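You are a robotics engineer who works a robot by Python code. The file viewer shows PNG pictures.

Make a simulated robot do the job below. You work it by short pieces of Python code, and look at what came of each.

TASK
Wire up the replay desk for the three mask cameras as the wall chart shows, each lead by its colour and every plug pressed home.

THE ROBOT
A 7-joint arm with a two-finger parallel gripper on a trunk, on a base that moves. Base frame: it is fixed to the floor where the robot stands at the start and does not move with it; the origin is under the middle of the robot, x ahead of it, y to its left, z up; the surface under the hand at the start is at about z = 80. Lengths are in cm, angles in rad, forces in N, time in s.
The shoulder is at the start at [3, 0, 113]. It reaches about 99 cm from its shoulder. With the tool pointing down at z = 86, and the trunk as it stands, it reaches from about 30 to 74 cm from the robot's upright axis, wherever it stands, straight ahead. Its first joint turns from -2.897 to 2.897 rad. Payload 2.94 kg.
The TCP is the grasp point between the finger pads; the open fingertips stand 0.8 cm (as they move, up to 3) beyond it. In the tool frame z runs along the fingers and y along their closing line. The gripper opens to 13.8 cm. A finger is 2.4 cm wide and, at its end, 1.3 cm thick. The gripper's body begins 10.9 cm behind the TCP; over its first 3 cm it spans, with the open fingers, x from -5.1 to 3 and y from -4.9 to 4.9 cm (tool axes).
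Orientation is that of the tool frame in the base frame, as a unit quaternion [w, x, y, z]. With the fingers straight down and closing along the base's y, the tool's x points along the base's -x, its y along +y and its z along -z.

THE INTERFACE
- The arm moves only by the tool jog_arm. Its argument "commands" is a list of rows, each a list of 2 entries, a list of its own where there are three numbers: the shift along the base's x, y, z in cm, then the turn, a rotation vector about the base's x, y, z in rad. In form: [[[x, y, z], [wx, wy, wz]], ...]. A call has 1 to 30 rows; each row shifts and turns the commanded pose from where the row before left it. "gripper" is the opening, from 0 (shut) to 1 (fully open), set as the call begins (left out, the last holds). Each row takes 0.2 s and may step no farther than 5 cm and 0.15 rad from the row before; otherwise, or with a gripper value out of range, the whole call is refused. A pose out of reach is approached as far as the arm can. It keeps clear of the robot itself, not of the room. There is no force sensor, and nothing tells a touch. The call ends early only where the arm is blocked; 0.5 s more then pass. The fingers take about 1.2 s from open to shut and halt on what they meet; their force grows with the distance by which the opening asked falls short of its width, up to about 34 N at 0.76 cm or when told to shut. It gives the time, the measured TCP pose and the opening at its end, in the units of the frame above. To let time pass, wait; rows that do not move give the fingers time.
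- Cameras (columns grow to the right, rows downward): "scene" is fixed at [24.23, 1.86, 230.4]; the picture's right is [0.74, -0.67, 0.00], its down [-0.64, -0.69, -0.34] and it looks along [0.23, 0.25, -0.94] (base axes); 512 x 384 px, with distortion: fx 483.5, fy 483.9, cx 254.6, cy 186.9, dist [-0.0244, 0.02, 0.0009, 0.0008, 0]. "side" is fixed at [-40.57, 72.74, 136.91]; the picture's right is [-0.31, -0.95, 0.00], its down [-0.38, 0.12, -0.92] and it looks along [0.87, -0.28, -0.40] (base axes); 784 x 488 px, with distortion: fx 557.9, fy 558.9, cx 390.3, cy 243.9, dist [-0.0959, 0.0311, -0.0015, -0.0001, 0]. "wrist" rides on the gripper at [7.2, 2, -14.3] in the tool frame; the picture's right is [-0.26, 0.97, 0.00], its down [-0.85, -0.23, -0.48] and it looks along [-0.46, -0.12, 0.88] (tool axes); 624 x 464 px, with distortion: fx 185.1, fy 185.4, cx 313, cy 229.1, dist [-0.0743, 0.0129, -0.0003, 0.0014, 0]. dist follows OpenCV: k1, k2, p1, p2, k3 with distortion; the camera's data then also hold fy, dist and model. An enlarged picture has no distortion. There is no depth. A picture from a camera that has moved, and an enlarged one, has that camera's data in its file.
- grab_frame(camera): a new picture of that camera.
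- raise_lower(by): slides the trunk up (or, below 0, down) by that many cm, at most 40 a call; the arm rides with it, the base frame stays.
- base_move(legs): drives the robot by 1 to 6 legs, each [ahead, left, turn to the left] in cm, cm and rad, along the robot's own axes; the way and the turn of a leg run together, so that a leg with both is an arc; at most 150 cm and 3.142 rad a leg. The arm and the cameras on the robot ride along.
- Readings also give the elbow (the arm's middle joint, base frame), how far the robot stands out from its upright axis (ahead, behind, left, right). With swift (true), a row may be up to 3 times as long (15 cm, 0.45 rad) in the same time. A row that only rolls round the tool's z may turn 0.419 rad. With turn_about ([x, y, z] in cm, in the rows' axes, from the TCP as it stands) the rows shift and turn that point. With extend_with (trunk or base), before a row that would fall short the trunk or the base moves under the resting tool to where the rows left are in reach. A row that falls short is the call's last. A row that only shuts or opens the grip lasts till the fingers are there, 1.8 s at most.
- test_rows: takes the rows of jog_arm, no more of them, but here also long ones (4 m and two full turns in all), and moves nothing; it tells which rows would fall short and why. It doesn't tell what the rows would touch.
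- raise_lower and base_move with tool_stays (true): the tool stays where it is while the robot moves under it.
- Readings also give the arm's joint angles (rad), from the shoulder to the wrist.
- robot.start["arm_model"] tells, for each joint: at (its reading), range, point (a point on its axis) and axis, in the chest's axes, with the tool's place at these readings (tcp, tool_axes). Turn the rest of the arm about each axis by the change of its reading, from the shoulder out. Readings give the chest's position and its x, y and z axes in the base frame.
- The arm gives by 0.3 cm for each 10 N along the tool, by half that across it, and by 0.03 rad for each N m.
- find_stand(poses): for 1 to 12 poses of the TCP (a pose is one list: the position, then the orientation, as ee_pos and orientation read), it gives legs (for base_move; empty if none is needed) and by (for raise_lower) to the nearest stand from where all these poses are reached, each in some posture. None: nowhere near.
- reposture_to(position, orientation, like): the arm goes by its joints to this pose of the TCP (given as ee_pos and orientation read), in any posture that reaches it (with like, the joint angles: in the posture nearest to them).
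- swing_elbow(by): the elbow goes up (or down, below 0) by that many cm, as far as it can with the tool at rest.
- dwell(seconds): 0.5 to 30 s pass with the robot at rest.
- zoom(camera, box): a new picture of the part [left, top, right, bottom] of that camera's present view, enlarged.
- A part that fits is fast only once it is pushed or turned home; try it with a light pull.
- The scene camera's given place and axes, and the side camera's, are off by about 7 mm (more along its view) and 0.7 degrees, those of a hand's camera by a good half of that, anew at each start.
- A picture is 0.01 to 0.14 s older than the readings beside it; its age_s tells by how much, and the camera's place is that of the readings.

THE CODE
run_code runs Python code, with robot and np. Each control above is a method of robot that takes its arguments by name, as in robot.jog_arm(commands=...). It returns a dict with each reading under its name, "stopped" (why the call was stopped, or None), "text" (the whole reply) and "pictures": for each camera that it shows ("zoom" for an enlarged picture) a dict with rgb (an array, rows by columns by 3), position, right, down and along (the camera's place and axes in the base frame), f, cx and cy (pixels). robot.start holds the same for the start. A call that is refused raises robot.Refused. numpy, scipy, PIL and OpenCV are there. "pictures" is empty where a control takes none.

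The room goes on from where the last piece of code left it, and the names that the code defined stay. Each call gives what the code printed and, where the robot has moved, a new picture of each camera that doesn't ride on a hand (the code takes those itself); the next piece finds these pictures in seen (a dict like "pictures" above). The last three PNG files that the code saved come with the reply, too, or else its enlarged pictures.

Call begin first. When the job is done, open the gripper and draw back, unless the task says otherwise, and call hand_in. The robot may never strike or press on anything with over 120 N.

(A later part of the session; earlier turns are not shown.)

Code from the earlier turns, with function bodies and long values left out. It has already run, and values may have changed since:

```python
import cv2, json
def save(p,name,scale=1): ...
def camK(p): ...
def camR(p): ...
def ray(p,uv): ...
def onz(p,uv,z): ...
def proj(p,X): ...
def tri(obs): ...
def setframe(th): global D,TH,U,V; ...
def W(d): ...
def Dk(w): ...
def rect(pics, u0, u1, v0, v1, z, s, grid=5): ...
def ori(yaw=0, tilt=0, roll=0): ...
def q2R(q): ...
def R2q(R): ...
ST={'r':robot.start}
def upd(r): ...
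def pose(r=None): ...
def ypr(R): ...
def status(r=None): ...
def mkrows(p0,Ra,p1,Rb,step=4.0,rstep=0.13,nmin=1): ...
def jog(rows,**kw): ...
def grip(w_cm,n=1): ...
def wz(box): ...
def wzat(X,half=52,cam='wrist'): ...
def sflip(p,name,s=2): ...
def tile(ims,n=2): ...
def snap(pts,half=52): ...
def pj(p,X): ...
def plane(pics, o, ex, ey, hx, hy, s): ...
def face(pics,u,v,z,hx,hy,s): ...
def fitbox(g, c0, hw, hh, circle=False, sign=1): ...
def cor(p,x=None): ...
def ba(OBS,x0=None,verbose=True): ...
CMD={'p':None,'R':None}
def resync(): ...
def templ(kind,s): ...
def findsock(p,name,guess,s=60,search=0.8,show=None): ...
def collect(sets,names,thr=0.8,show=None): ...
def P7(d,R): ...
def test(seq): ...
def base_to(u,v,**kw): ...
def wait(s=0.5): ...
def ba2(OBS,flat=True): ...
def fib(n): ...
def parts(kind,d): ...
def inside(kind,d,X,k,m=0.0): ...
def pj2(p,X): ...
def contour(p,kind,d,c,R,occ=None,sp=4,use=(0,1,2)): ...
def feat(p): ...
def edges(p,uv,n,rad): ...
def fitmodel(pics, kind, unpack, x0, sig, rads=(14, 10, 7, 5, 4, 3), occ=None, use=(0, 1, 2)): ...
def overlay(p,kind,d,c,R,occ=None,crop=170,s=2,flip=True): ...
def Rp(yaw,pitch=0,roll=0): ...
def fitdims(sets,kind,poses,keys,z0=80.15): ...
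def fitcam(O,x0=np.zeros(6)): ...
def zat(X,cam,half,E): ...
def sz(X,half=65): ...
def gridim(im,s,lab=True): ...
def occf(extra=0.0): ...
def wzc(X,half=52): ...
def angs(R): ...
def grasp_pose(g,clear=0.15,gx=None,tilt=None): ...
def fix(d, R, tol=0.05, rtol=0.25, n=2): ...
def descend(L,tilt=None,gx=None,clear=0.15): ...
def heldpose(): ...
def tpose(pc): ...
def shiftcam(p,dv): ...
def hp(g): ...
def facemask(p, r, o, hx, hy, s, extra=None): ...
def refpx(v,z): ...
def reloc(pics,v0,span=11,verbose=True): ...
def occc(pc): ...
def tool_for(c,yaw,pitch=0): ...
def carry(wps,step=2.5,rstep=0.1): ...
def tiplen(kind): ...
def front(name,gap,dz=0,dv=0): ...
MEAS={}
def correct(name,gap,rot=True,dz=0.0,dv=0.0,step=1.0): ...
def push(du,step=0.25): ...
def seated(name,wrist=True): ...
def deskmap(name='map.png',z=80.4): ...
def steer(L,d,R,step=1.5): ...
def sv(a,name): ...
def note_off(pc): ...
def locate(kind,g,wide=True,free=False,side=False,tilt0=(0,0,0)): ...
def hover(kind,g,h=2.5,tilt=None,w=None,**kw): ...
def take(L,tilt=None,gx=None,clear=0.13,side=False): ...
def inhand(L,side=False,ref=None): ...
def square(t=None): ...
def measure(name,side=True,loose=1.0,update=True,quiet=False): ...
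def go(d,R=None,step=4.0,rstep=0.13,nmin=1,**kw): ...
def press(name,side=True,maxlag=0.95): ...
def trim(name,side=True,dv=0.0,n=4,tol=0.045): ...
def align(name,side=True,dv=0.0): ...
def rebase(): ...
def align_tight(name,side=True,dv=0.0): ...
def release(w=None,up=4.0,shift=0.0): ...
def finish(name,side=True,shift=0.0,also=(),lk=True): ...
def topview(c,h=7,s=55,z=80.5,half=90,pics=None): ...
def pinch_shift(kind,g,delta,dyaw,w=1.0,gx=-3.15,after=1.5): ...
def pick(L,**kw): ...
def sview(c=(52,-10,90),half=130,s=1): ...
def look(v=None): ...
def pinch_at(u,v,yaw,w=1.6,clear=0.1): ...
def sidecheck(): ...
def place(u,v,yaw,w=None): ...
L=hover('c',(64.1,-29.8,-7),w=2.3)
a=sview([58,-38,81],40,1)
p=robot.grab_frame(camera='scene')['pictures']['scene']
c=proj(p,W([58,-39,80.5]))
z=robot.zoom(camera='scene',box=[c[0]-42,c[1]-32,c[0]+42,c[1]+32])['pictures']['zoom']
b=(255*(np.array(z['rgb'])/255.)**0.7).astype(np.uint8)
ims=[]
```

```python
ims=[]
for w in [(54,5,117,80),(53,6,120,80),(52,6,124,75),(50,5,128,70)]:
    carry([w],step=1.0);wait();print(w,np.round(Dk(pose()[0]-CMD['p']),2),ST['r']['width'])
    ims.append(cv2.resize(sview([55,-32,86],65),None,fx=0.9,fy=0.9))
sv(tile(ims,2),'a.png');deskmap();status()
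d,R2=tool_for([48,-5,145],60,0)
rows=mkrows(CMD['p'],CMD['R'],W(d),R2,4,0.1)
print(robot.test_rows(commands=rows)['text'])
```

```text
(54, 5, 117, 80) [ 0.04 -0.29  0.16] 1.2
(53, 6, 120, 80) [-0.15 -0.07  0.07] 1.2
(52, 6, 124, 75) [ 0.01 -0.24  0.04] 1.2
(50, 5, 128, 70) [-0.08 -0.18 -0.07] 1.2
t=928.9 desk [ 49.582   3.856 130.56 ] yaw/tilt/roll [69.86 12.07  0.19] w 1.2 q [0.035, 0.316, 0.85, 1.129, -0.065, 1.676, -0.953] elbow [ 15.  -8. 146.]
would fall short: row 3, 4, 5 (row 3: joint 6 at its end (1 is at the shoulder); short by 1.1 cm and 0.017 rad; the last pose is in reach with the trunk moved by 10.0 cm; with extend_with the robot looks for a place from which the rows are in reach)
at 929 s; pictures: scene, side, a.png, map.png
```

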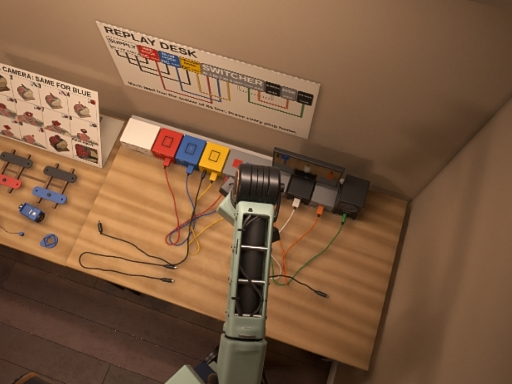

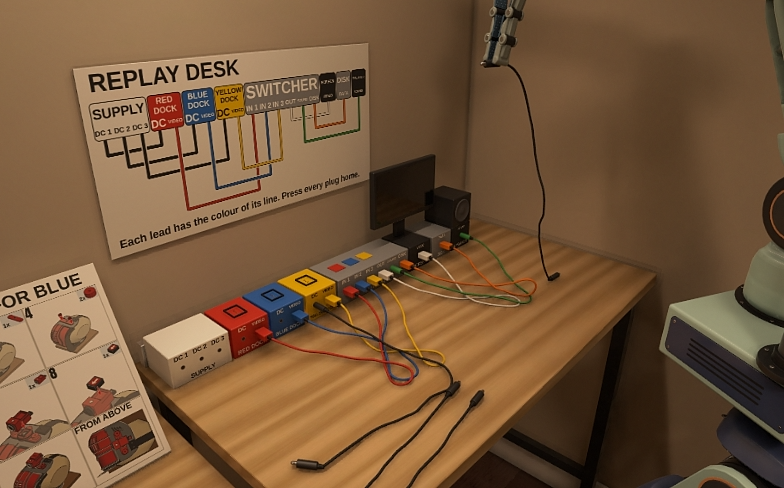

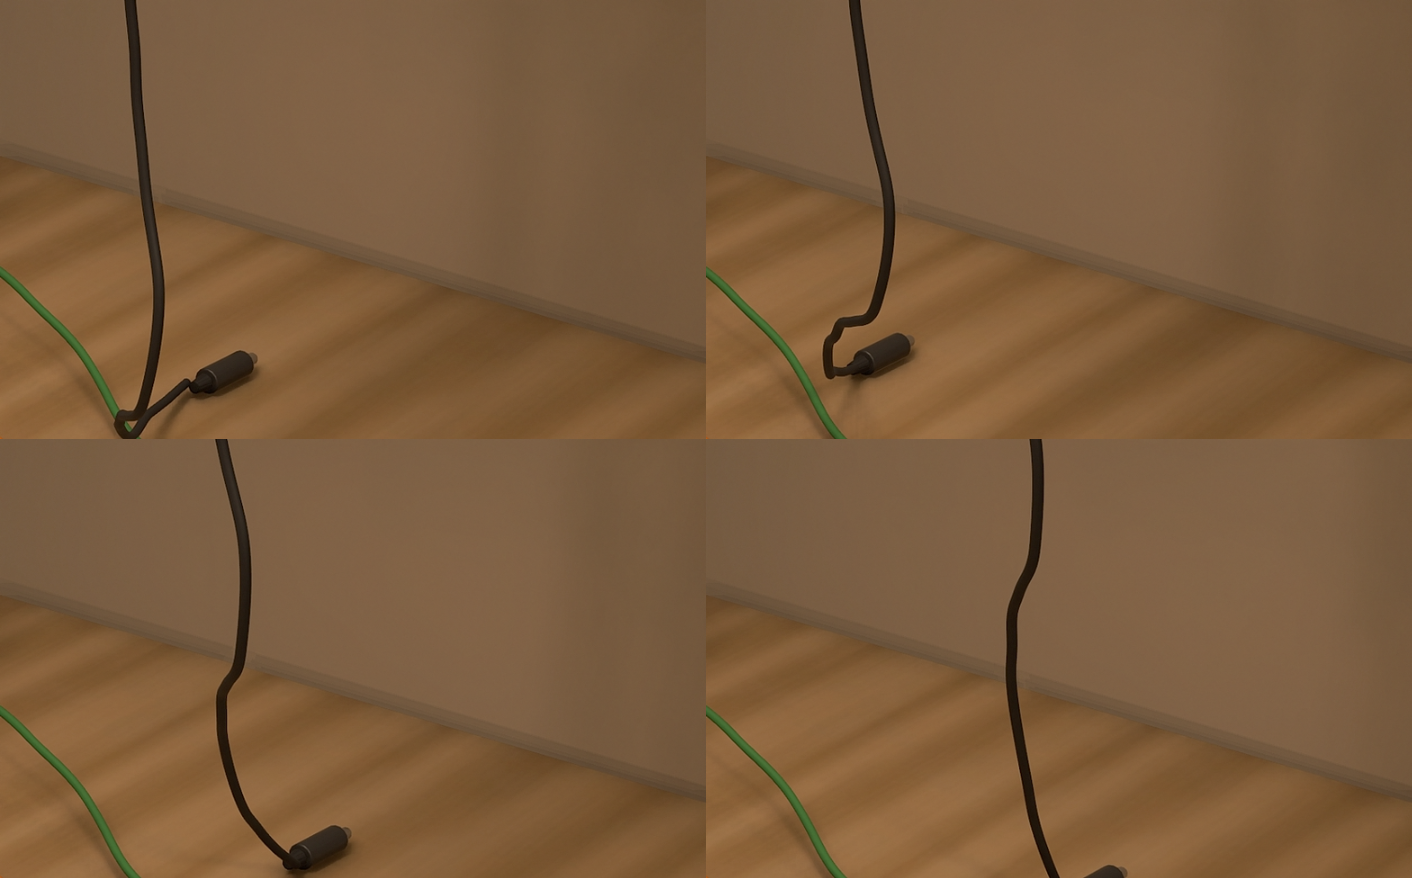

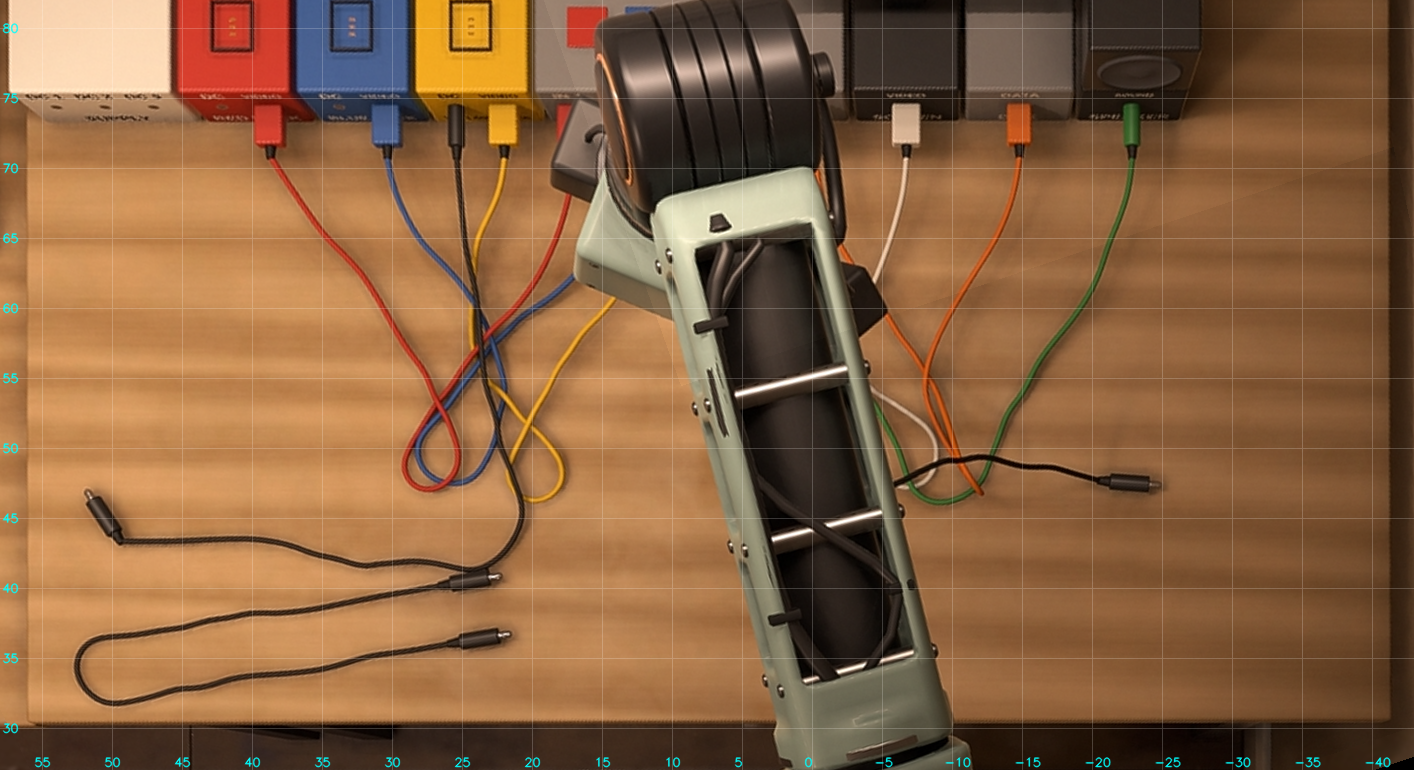

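```python
carry([(50,-8,130,45),(50,-17,132,20),(50,-18,136,10)],step=1.0);wait()
status()
r=upd(robot.raise_lower(by=10));resync();robot.dwell(seconds=2);status()
sv(sview([46,-15,100],160,1.3),'a.png')
```

```text
t=935.4 desk [ 48.821 -18.171 138.56 ] yaw/tilt/roll [ 9.88 12.42 -0.02] w 1.2 q [0.185, 0.332, 0.564, 0.798, -0.106, 1.854, -0.379] elbow [ 15. -12. 146.]
t=937.3 desk [ 48.766 -18.186 148.55 ] yaw/tilt/roll [ 9.89 12.31  0.02] w 1.2 q [0.208, 0.342, 0.618, 0.784, -0.134, 1.866, -0.365] elbow [ 15. -12. 156.]
at 940 s; pictures: scene, side, a.png
```

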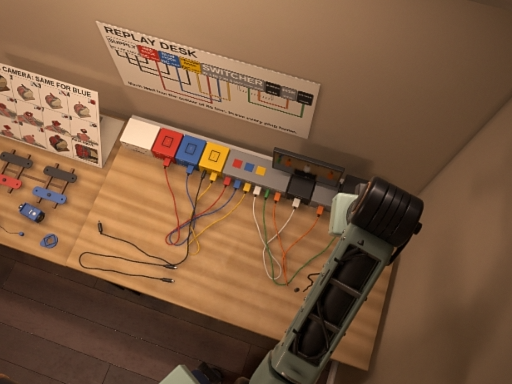

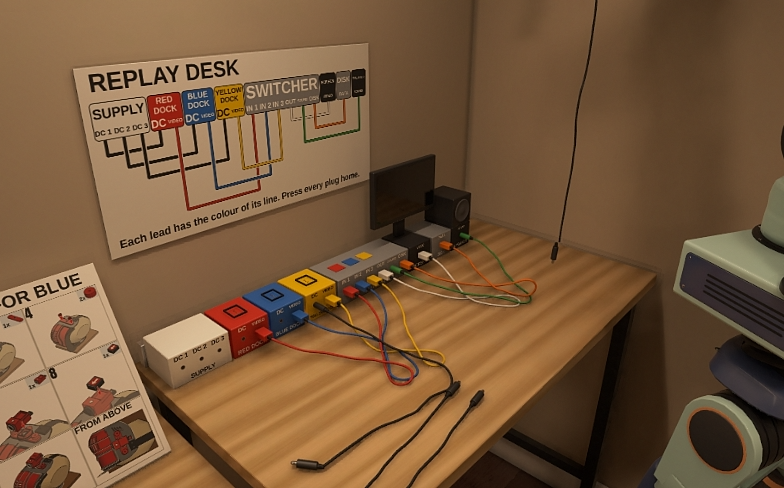

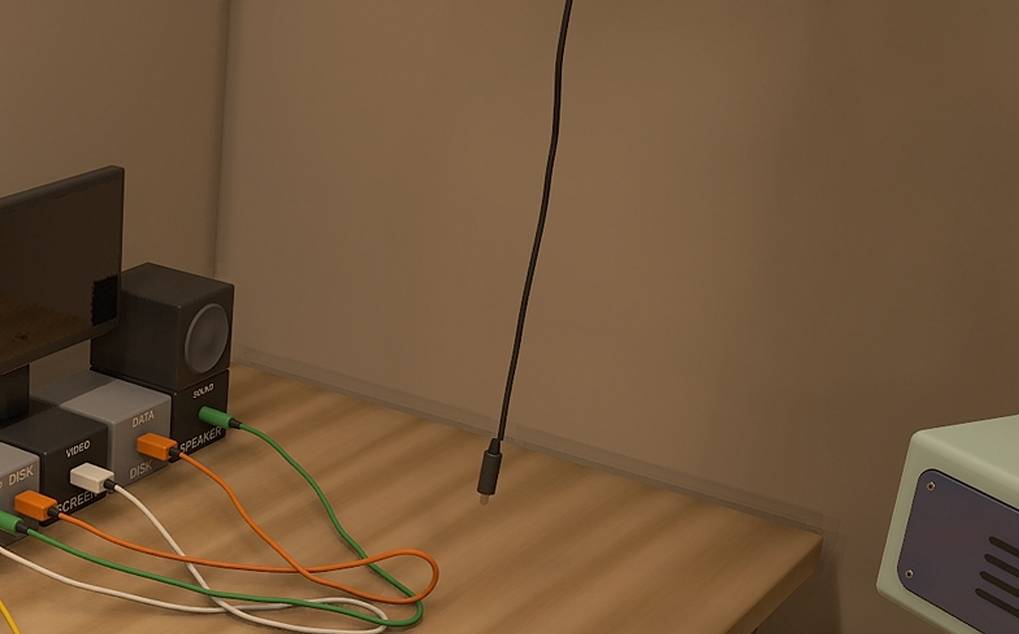

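```python
def ray(p,uv):
    K=np.array([[p['f'],0,p['cx']],[0,p.get('fy',p['f']),p['cy']],[0,0,1.]])
    x=cv2.undistortPoints(np.array([[uv]],float),K,np.array(p.get('dist',[0]*5),float))[0,0]
    d=np.array(p['right'])*x[0]+np.array(p['down'])*x[1]+np.array(p['along']);return np.array(p['position']),d/np.linalg.norm(d)
def tri2(*rs):
    A=sum(np.eye(3)-np.outer(d,d) for o,d in rs);b=sum((np.eye(3)-np.outer(d,d))@o for o,d in rs);return Dk(np.linalg.solve(A,b))
print(tri2(ray(seen['side'],(553.5,263)),ray(seen['scene'],(296,290))), Dk(heldpose()[0]))
base_to(0,27);robot.dwell(seconds=3);status();print(Dk(heldpose()[0]))
```

```text
[ 44.72  -15.356  87.294] [ 49.779 -18.001 145.926]
base [  0.09   27.004 122.6  ] [-12.71, 23.47, 0.005]
t=945.0 desk [ 49.173  11.194 148.56 ] yaw/tilt/roll [ 9.9  12.35  0.13] w 1.2 q [0.209, 0.342, 0.616, 0.785, -0.134, 1.864, -0.365] elbow [ 15.  18. 156.]
[ 50.187  11.384 145.937]
at 948 s; pictures: scene, side
```

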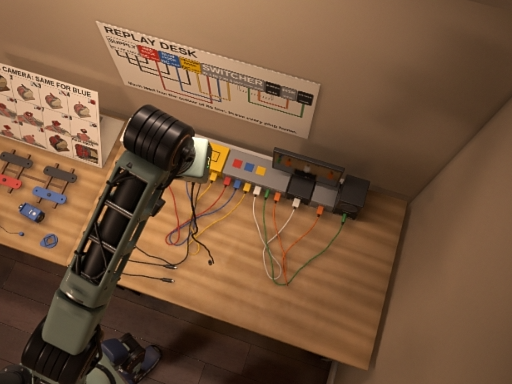

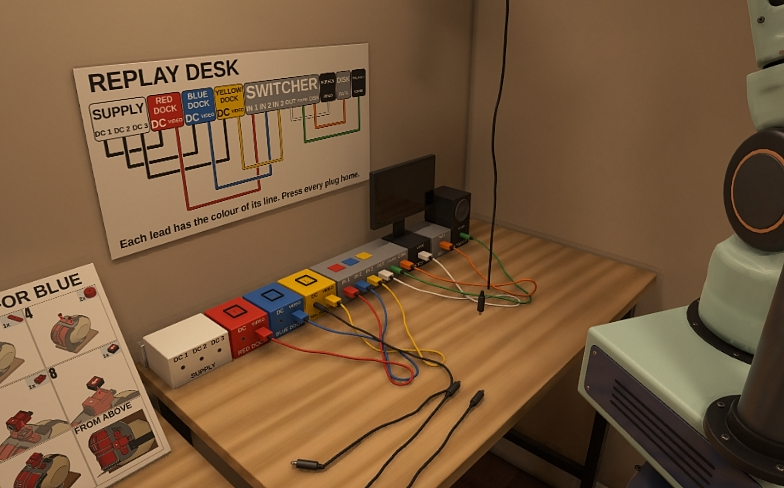

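```python
carry([(57,2,145,10)],step=0.7);wait();robot.dwell(seconds=2)
r=upd(robot.raise_lower(by=-6));resync();robot.dwell(seconds=1)
carry([(57,3,138.4,10),(57,8,136,15)],step=0.8);wait()
r=upd(robot.raise_lower(by=-4));resync()
a=sview([53,8,86],80,1)
carry([(56,19,130,25),(55,29,123,30)],step=1.2);wait();status()
sv(np.hstack([a,sview([53,8,86],80,1)]),'a.png');deskmap()
```

```text
!! off [-3.366  4.634  0.292] time: 952.8
ee_pos: [42.83, 31.26, 147.92]
orientation: [0.104, -0.332, 0.937, 0.033]
width: 1.2
joint angles: [0.01, 0.583, 0.325, 0.358, -0.103, 2.021, -0.482]
elbow: [12.17, 24.56, 150.83]
out of reach, approached as far as the arm can: row 10 (row 10: joint 6 at its end (1 is at the shoulder); short by 0.8 cm and 0.0 rad)
joints allow a turn about the tool's z of: [3.491, -2.618]
trunk travel left (down, up): [-44.7, 0.7]
robot x, y, heading: [-12.73, 23.5, 0.006]
stands out: [59.4, 28.3, 28
!! off [-2.888 -1.946  2.912] time: 958.7
ee_pos: [43.59, 30.92, 141.54]
orientation: [0.106, -0.333, 0.936, 0.036]
width: 1.2
joint angles: [-0.024, 0.592, 0.157, 0.342, 0.023, 2.018, -0.515]
elbow: [12.69, 25.14, 144.65]
out of reach, approached as far as the arm can: row 2 (row 2: joint 6 at its end (1 is at the shoulder); short by 0.8 cm and 0.0 rad)
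joints allow a turn about the tool's z of: [3.491, -2.443]
trunk travel left (down, up): [-38.7, 6.7]
robot x, y, heading: [-12.72, 23.5, 0.006]
stands out: [59.9, 28.3, 28.
t=966.1 desk [ 53.876  28.585 125.58 ] yaw/tilt/roll [30.01 11.92 -0.16] w 1.2 q [-0.255, 0.244, 0.321, 1.278, 0.016, 1.443, -0.464] elbow [ 15.  24. 147.]
at 966 s; pictures: scene, side, a.png, map.png
```

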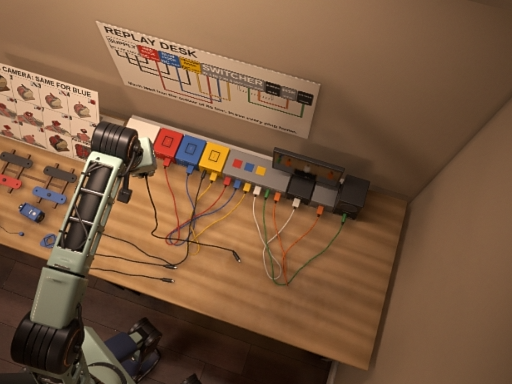

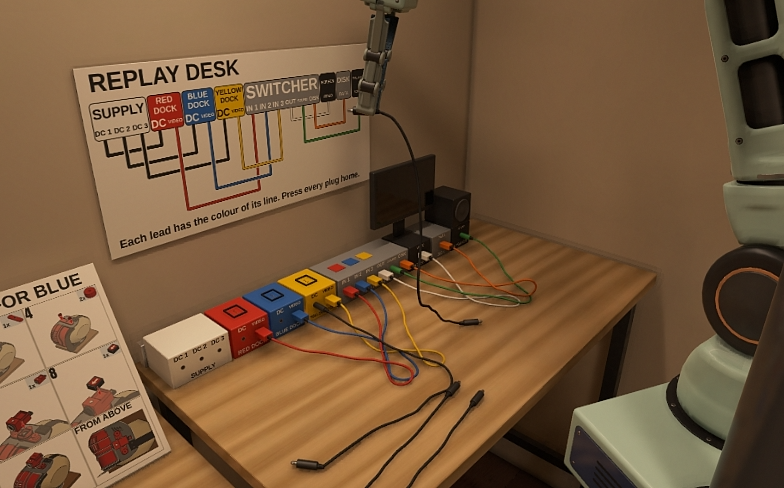

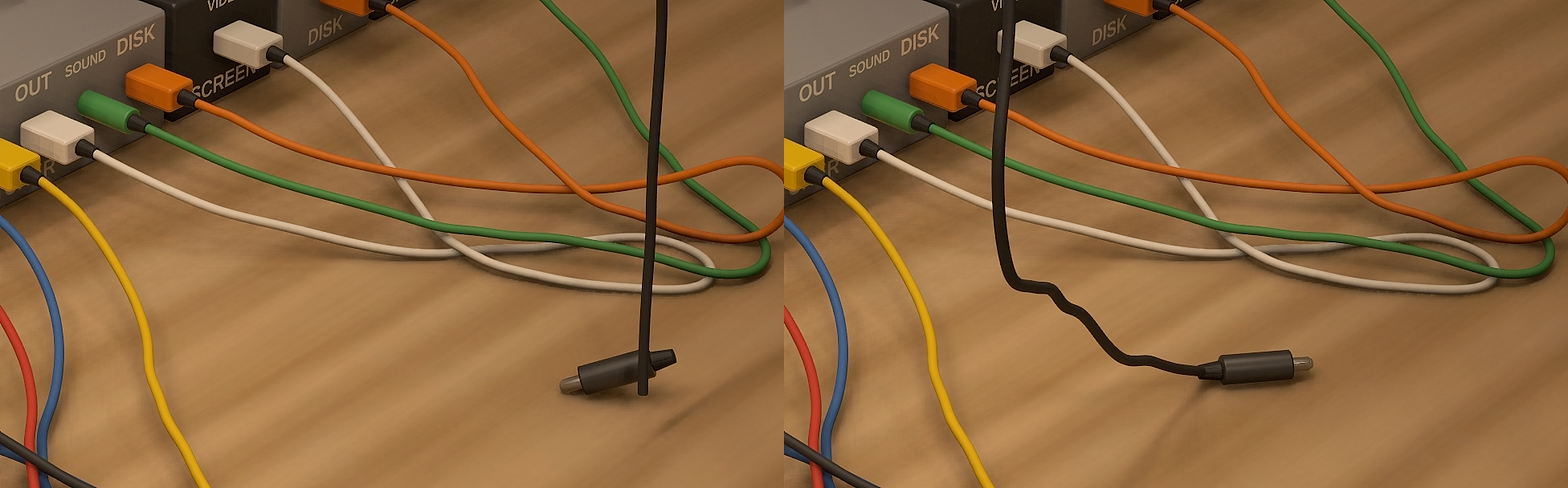

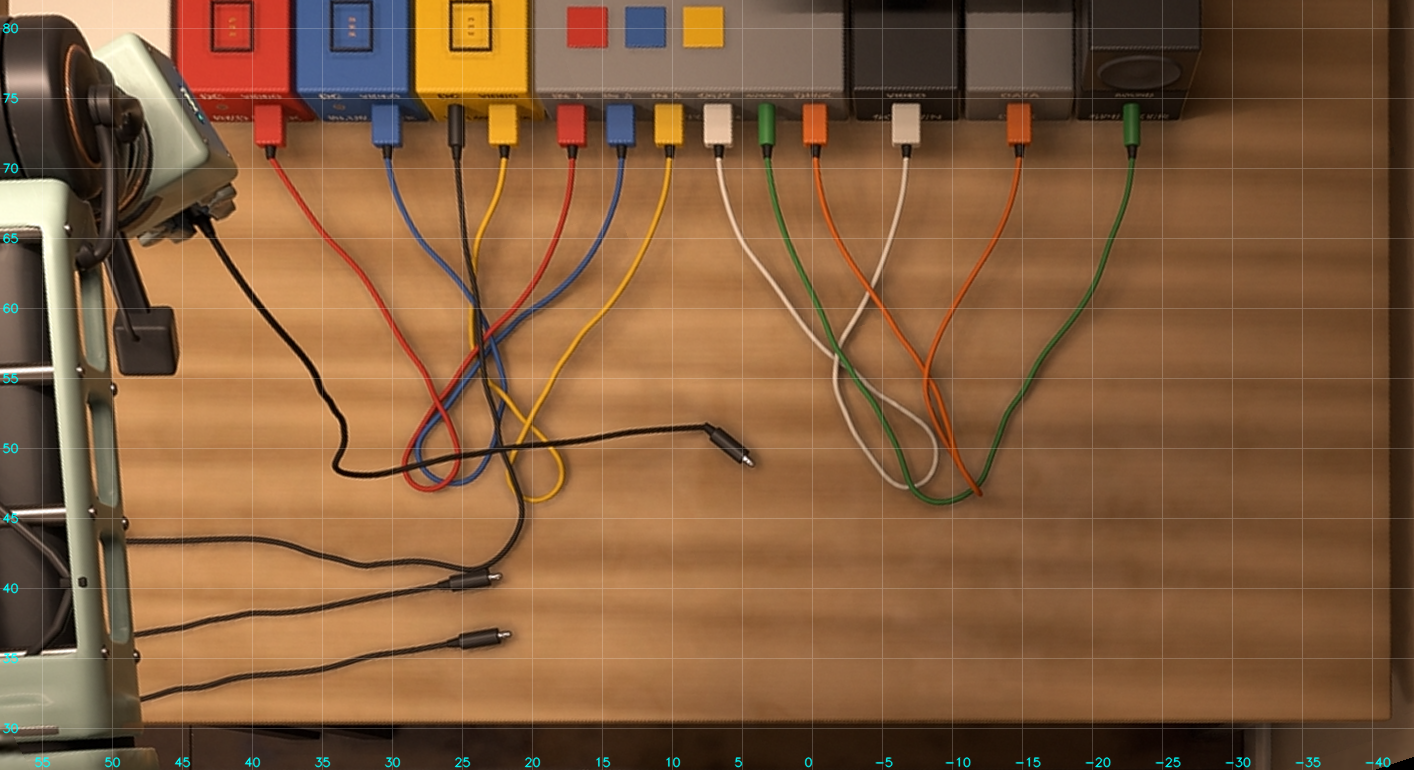

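```python
carry([(56,39,113,40),(59,46,100,45),(62,48,92,45)],step=1.5);wait()
x,im=sidecheck();sv(im,'a.png')
carry([front('DC2',3.5,2.0)],step=1.5);wait();status();deskmap()
```

```text
sidecheck slip [0.006 0.003 0.   ] [-0.    -0.53  -0.533] +- [0.006 0.514 0.289] cam diff [ 0.03   0.078 -0.023] [ 0.38 92.  ]
t=975.6 desk [66.455 49.302 88.09 ] yaw/tilt/roll [ 0.14 12.17  0.26] w 1.2 q [-0.866, 0.953, 0.033, 1.189, -0.143, 0.806, 0.471] elbow [ 32.  37. 131.]
at 976 s; pictures: scene, side, a.png, map.png
```

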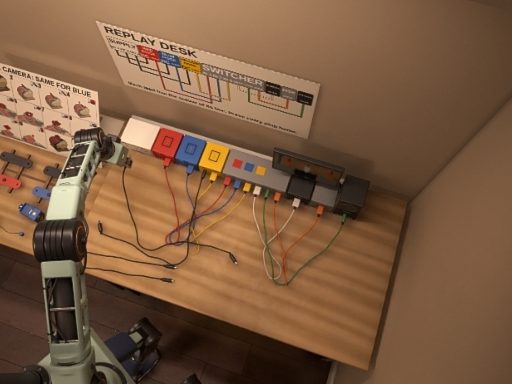

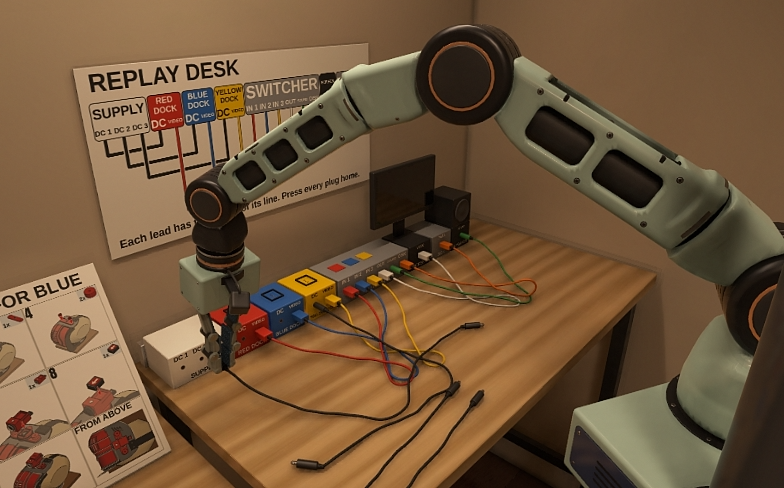

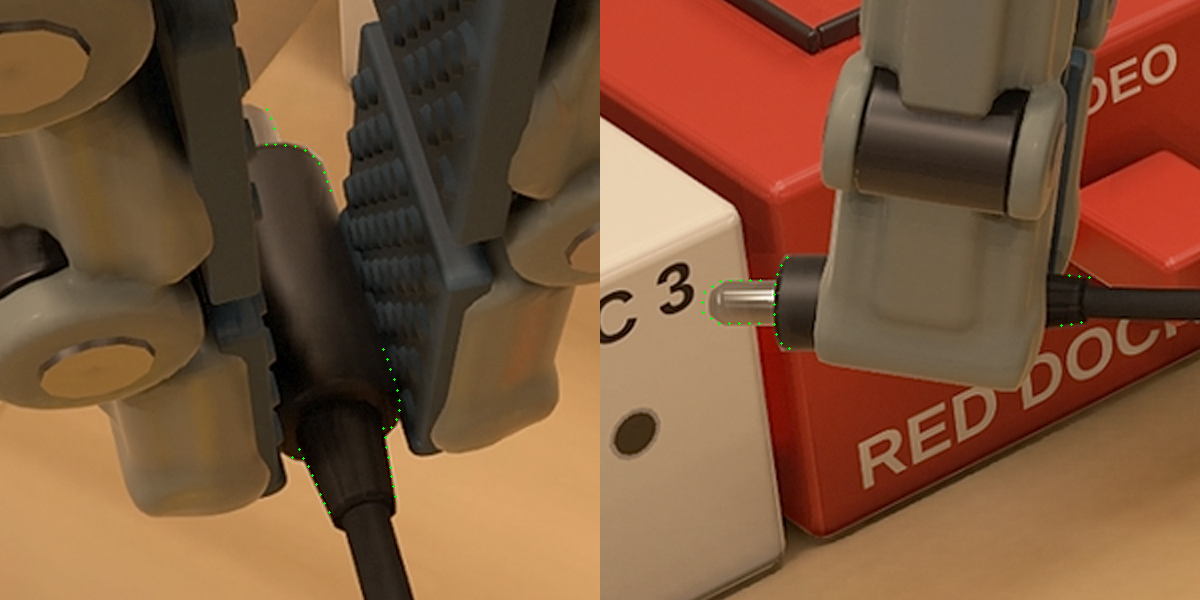

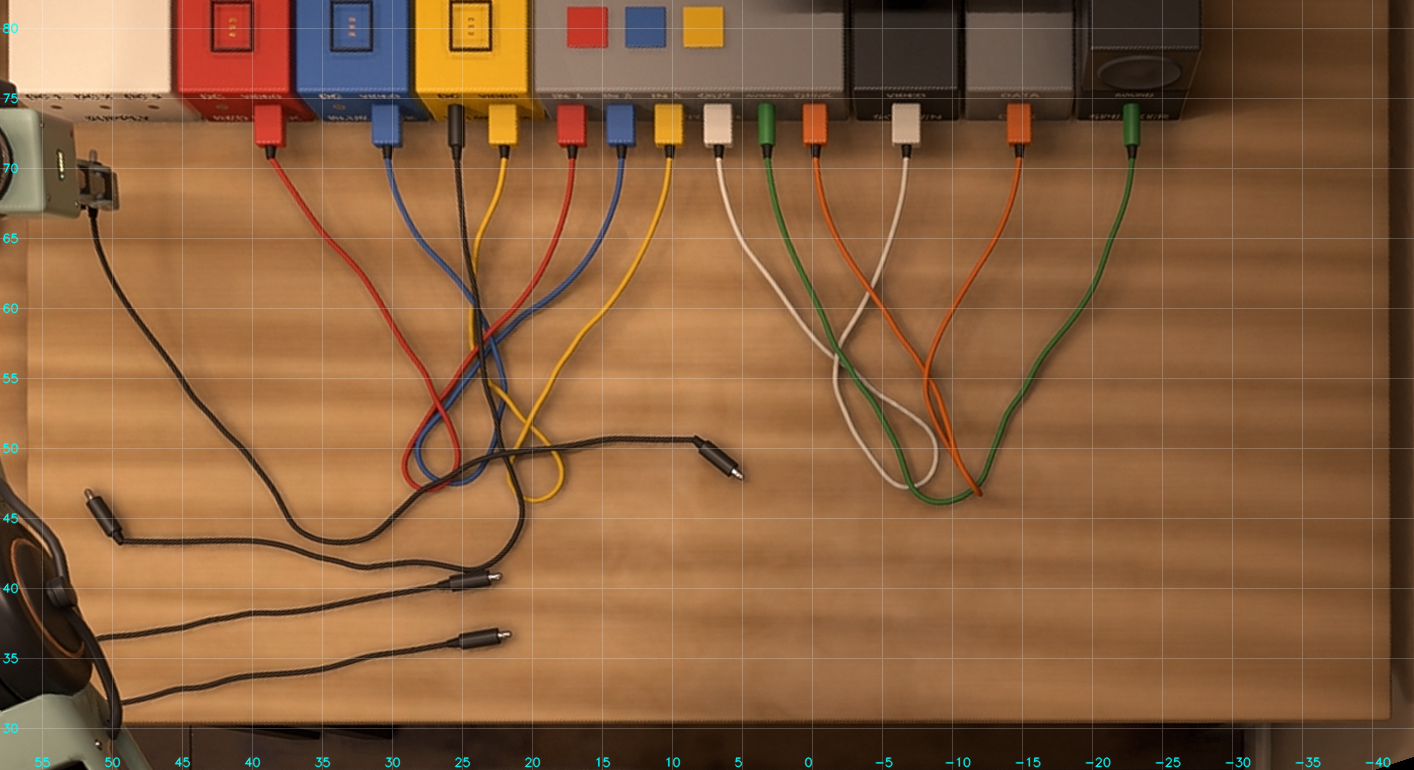

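```python
carry([front('DC2',1.6)],step=1.2);wait()
align('DC2');sv(MEAS['im'],'a.png')
```

```text
DC2 tip [-1.731  0.086 -0.063] ypr [-0.3  0.2  0.1] slip [ 0.01  0.01 -0.  ] [-0.  -0.2 -0.5] n 23 [ 0.23 74.  ] off [-0.14  0.08 -0.07]
DC2 tip [-0.704 -0.03   0.019] ypr [-0.3  0.2  0.1] slip [-0.  0. -0.] [-0.  -0.2 -0.5] n 26 [ 0.31 75.  ] off [-0.14  0.06 -0.05]
DC2 tip [-0.344 -0.014 -0.041] ypr [-0.2  0.2  0.1] slip [-0.  0. -0.] [-0.  -0.2 -0.4] n 27 [ 0.29 78.  ] off [-0.18  0.05 -0.1 ]
at 979 s; pictures: scene, side, a.png
```

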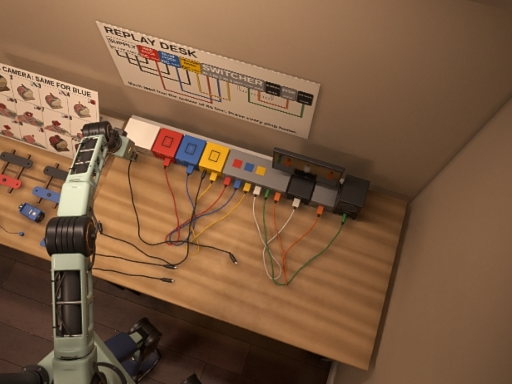

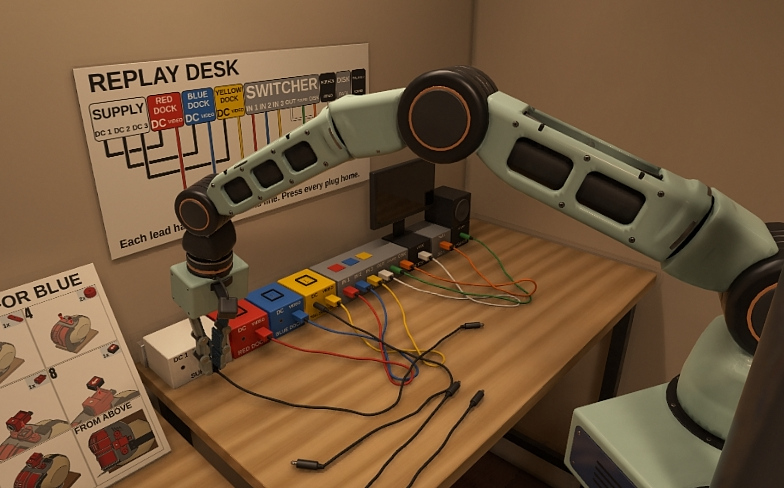

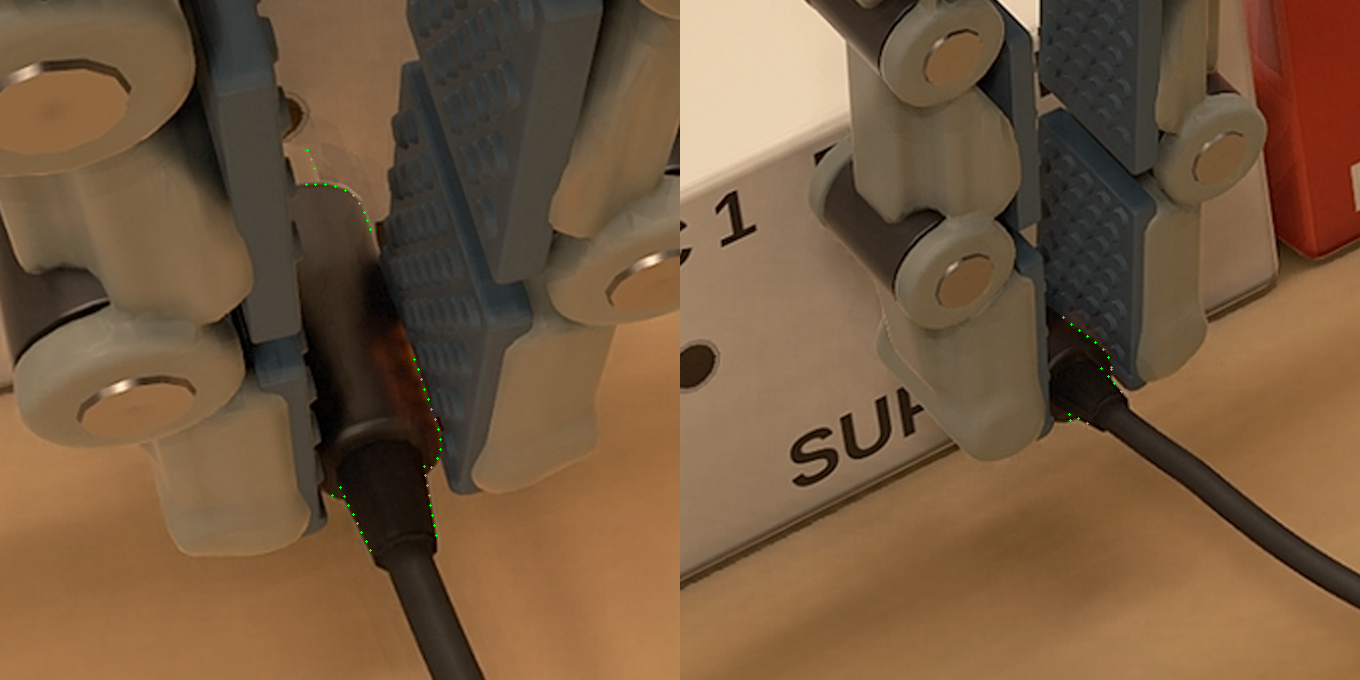

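```python
finish('DC2')
```

```text
DC2 tip [ 0.26   0.005 -0.02 ] ypr [-0.   0.1  0.2] slip [ 0.    0.01 -0.  ] [-0.  -0.2 -0.2] n 26 [ 0.27 80.  ] off [-0.22  0.05 -0.07]
DC2 tip [ 0.486  0.013 -0.031] ypr [-0.  -0.3  0. ] slip [0. 0. 0.] [-0.  -0.2 -0.2] n 27 [ 0.34 86.  ] off [-0.33  0.06 -0.07]
DC2 tip [ 0.588  0.015 -0.021] ypr [ 0.1 -0.4  0.1] slip [-0.  0. -0.] [-0.  -0.2 -0.2] n 28 [ 0.31 86.  ] off [-0.57  0.05 -0.05]
DC2 tip [ 0.984 -0.003 -0.025] ypr [-0.3 -0.4  0. ] slip [-0.01 -0.01  0.  ] [-0.  -0.2 -0.4] n 26 [ 0.32 72.  ] off [-0.52  0.06 -0.06]
DC2 tip [ 1.047  0.005 -0.037] ypr [-0.2 -0.8 -0.1] slip [-0.01  0.    0.  ] [-0.  -0.1 -0.3] n 27 [ 0.28 72.  ] off [-0.7   0.07 -0.05]
DC2 tip [ 1.037  0.016 -0.022] ypr [-0.  -0.1  0.1] slip [-0.  0. -0.] [-0.  -0.1 -0.2] n 28 [ 0.28 77.  ] off [-0.1   0.06 -0.07]
depth 1.047, under light pull 1.037 (lag -0.08) True
opened 1.58 0.7999999999999545
DC2 body offset from home (u,v,z) [0.093 0.014 0.001] ypr [-0.   0.5  0. ] [  0.27 115.  ]
at 995 s; pictures: scene, side, a.png, map.png
```

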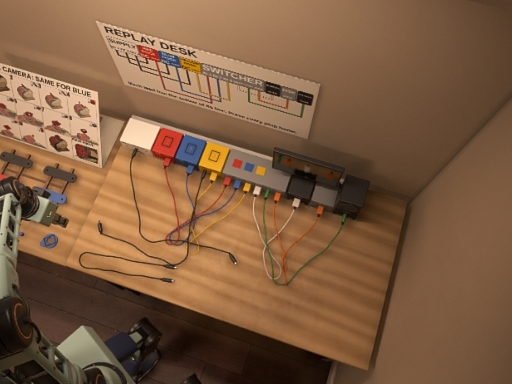

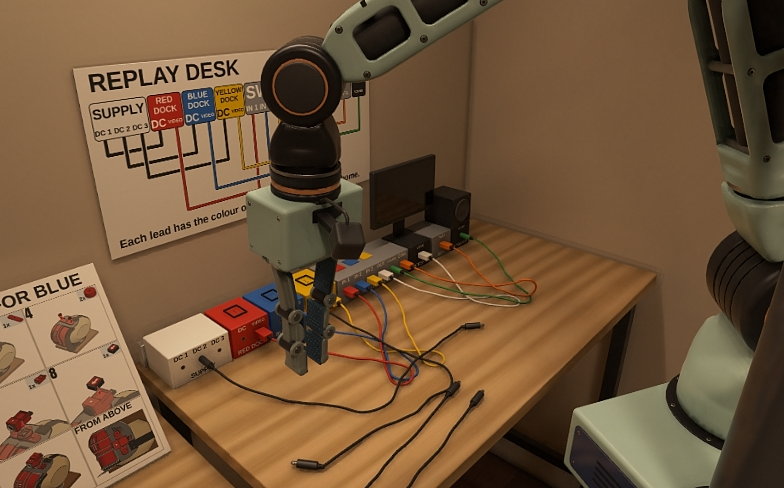

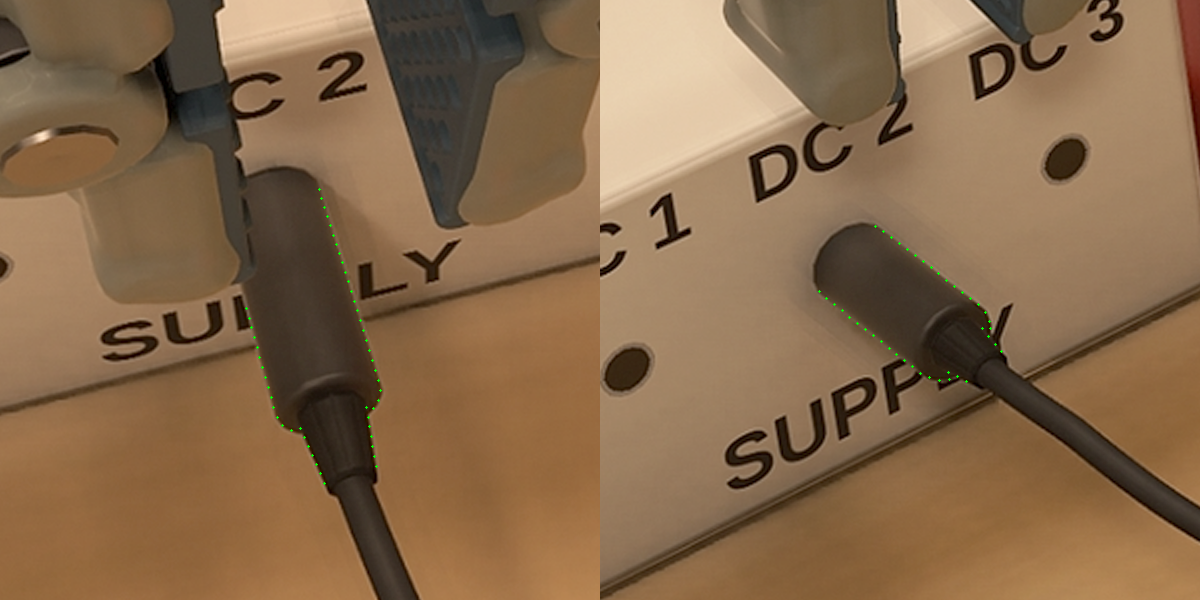

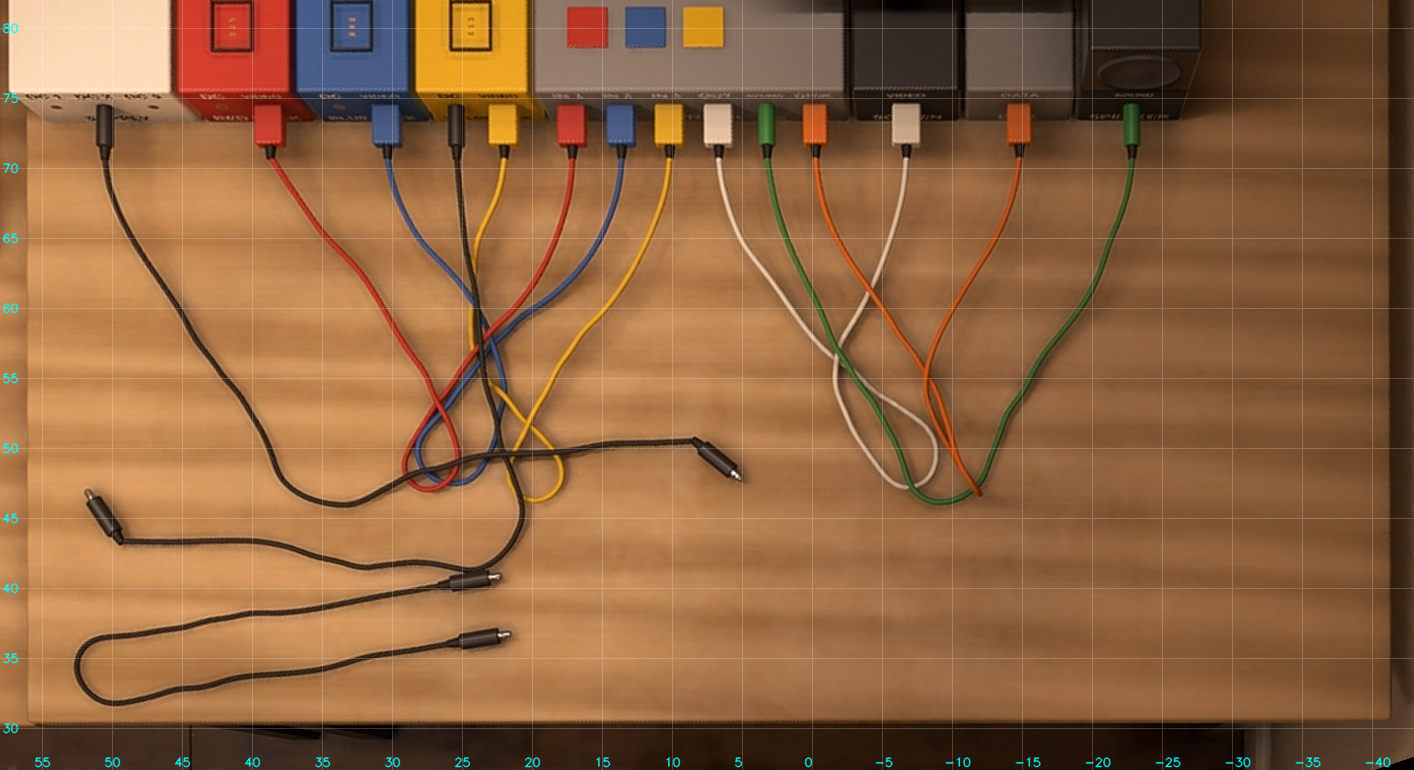

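```python
go([48,28,100],ori(-50,8));go([50,9,96],ori(-131,12));status()
L=hover('c',(49.1,6.6,-131),w=2.6)
pick(L,clear=0.1);status()
```

```text
t=999.6 desk [50.02   8.913 96.01 ] yaw/tilt/roll [-131.12   11.82    0.18] w 1.58 q [-0.557, 0.609, -0.412, 1.646, 0.051, 1.012, 1.965] elbow [ 26.  26. 141.]
plug u 49.29 v 6.69 yaw -129.1 dz 0.00 pitch -0.0 roll 0.0 score 0.83 off [-0.385 -0.126  0.195]
plug u 49.25 v 6.69 yaw -129.1 dz 0.00 pitch -0.0 roll 0.0 score 0.65 off [-0.236  0.017  0.155]
plug u 49.21 v 6.73 yaw -129.3 dz 0.01 pitch -0.0 roll 0.0 score 0.71 off [-0.31   0.023  0.121]
in hand [-0.534  0.027  2.791] world [49.169  6.653 80.614] ypr [-128.898    0.049   -0.   ] tool [-129.238   12.186   -0.108] [ 0.57 57.  ] w 1.19
in hand [-0.536  0.022  2.787] world [49.12   6.731 83.19 ] ypr [-128.939    0.138   -0.074] tool [-129.218   12.2     -0.182] [ 0.32 51.  ] w 1.19
pitch in jaws 12.1, tool tilt 12.2
t=1007.4 desk [50.126  7.4   85.68 ] yaw/tilt/roll [-129.19   12.16   -0.15] w 1.19 q [-0.504, 0.796, -0.372, 1.665, 0.096, 0.806, 1.915] elbow [ 30.  25. 136.]
at 1007 s; pictures: scene, side, b.png
```

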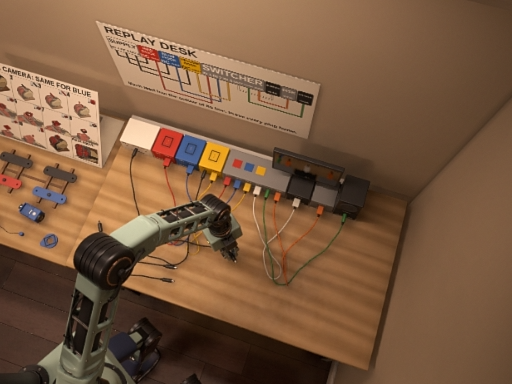

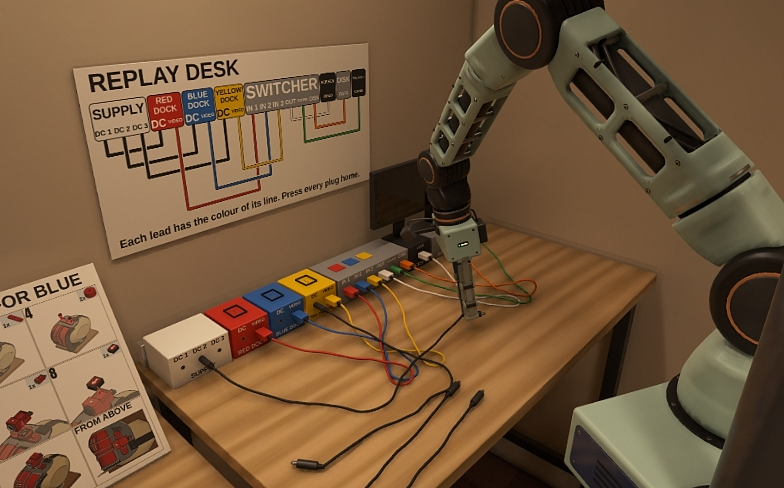

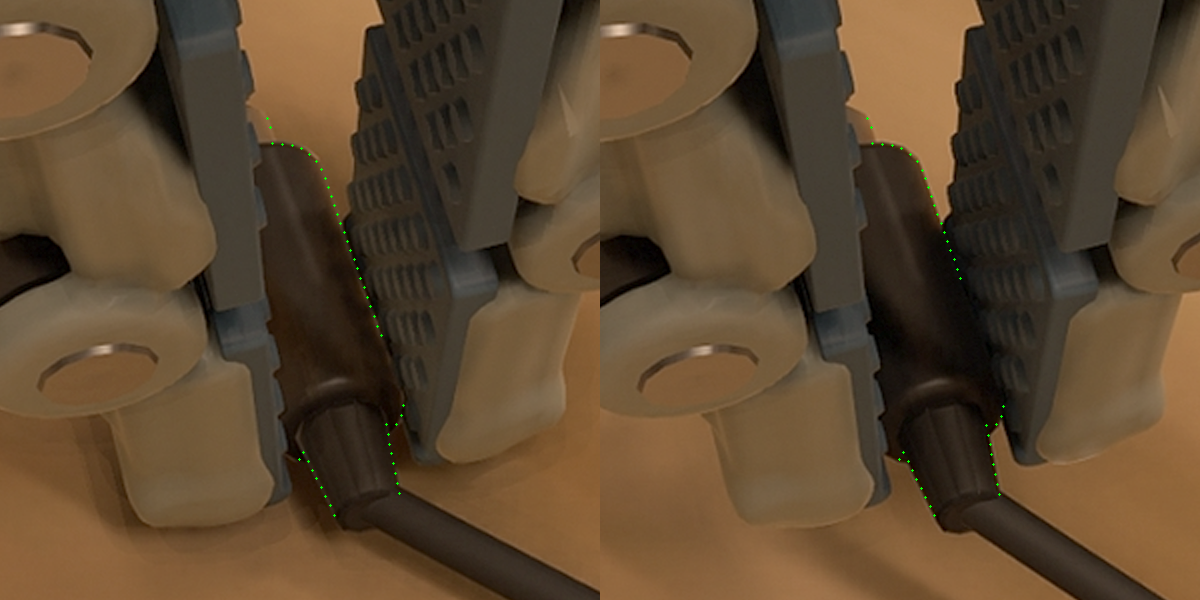

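```python
carry([(50,9,89,-129)],step=1.5);wait()
x,im=sidecheck();sv(im,'a.png')
carry([(53,14,99,-95),(59,23,103,-45),(63,30,94,-10),front('BDC',3.6,2.5)],step=1.8);wait();status();deskmap()
sv(sview([62,35,84],70,1.5),'b.png')
```

```text
sidecheck slip [-0.011  0.001  0.014] [ 0.    -0.26   0.235] +- [0.006 0.499 0.221] cam diff [0.1   0.02  0.067] [ 0.25 81.  ]
t=1016.3 desk [66.603 32.973 88.27 ] yaw/tilt/roll [ 0.11 12.12  0.04] w 1.19 q [-0.532, 0.848, 0.145, 1.405, -0.208, 0.693, 0.262] elbow [ 32.  27. 134.]
at 1016 s; pictures: scene, side, a.png, map.png, b.png
```

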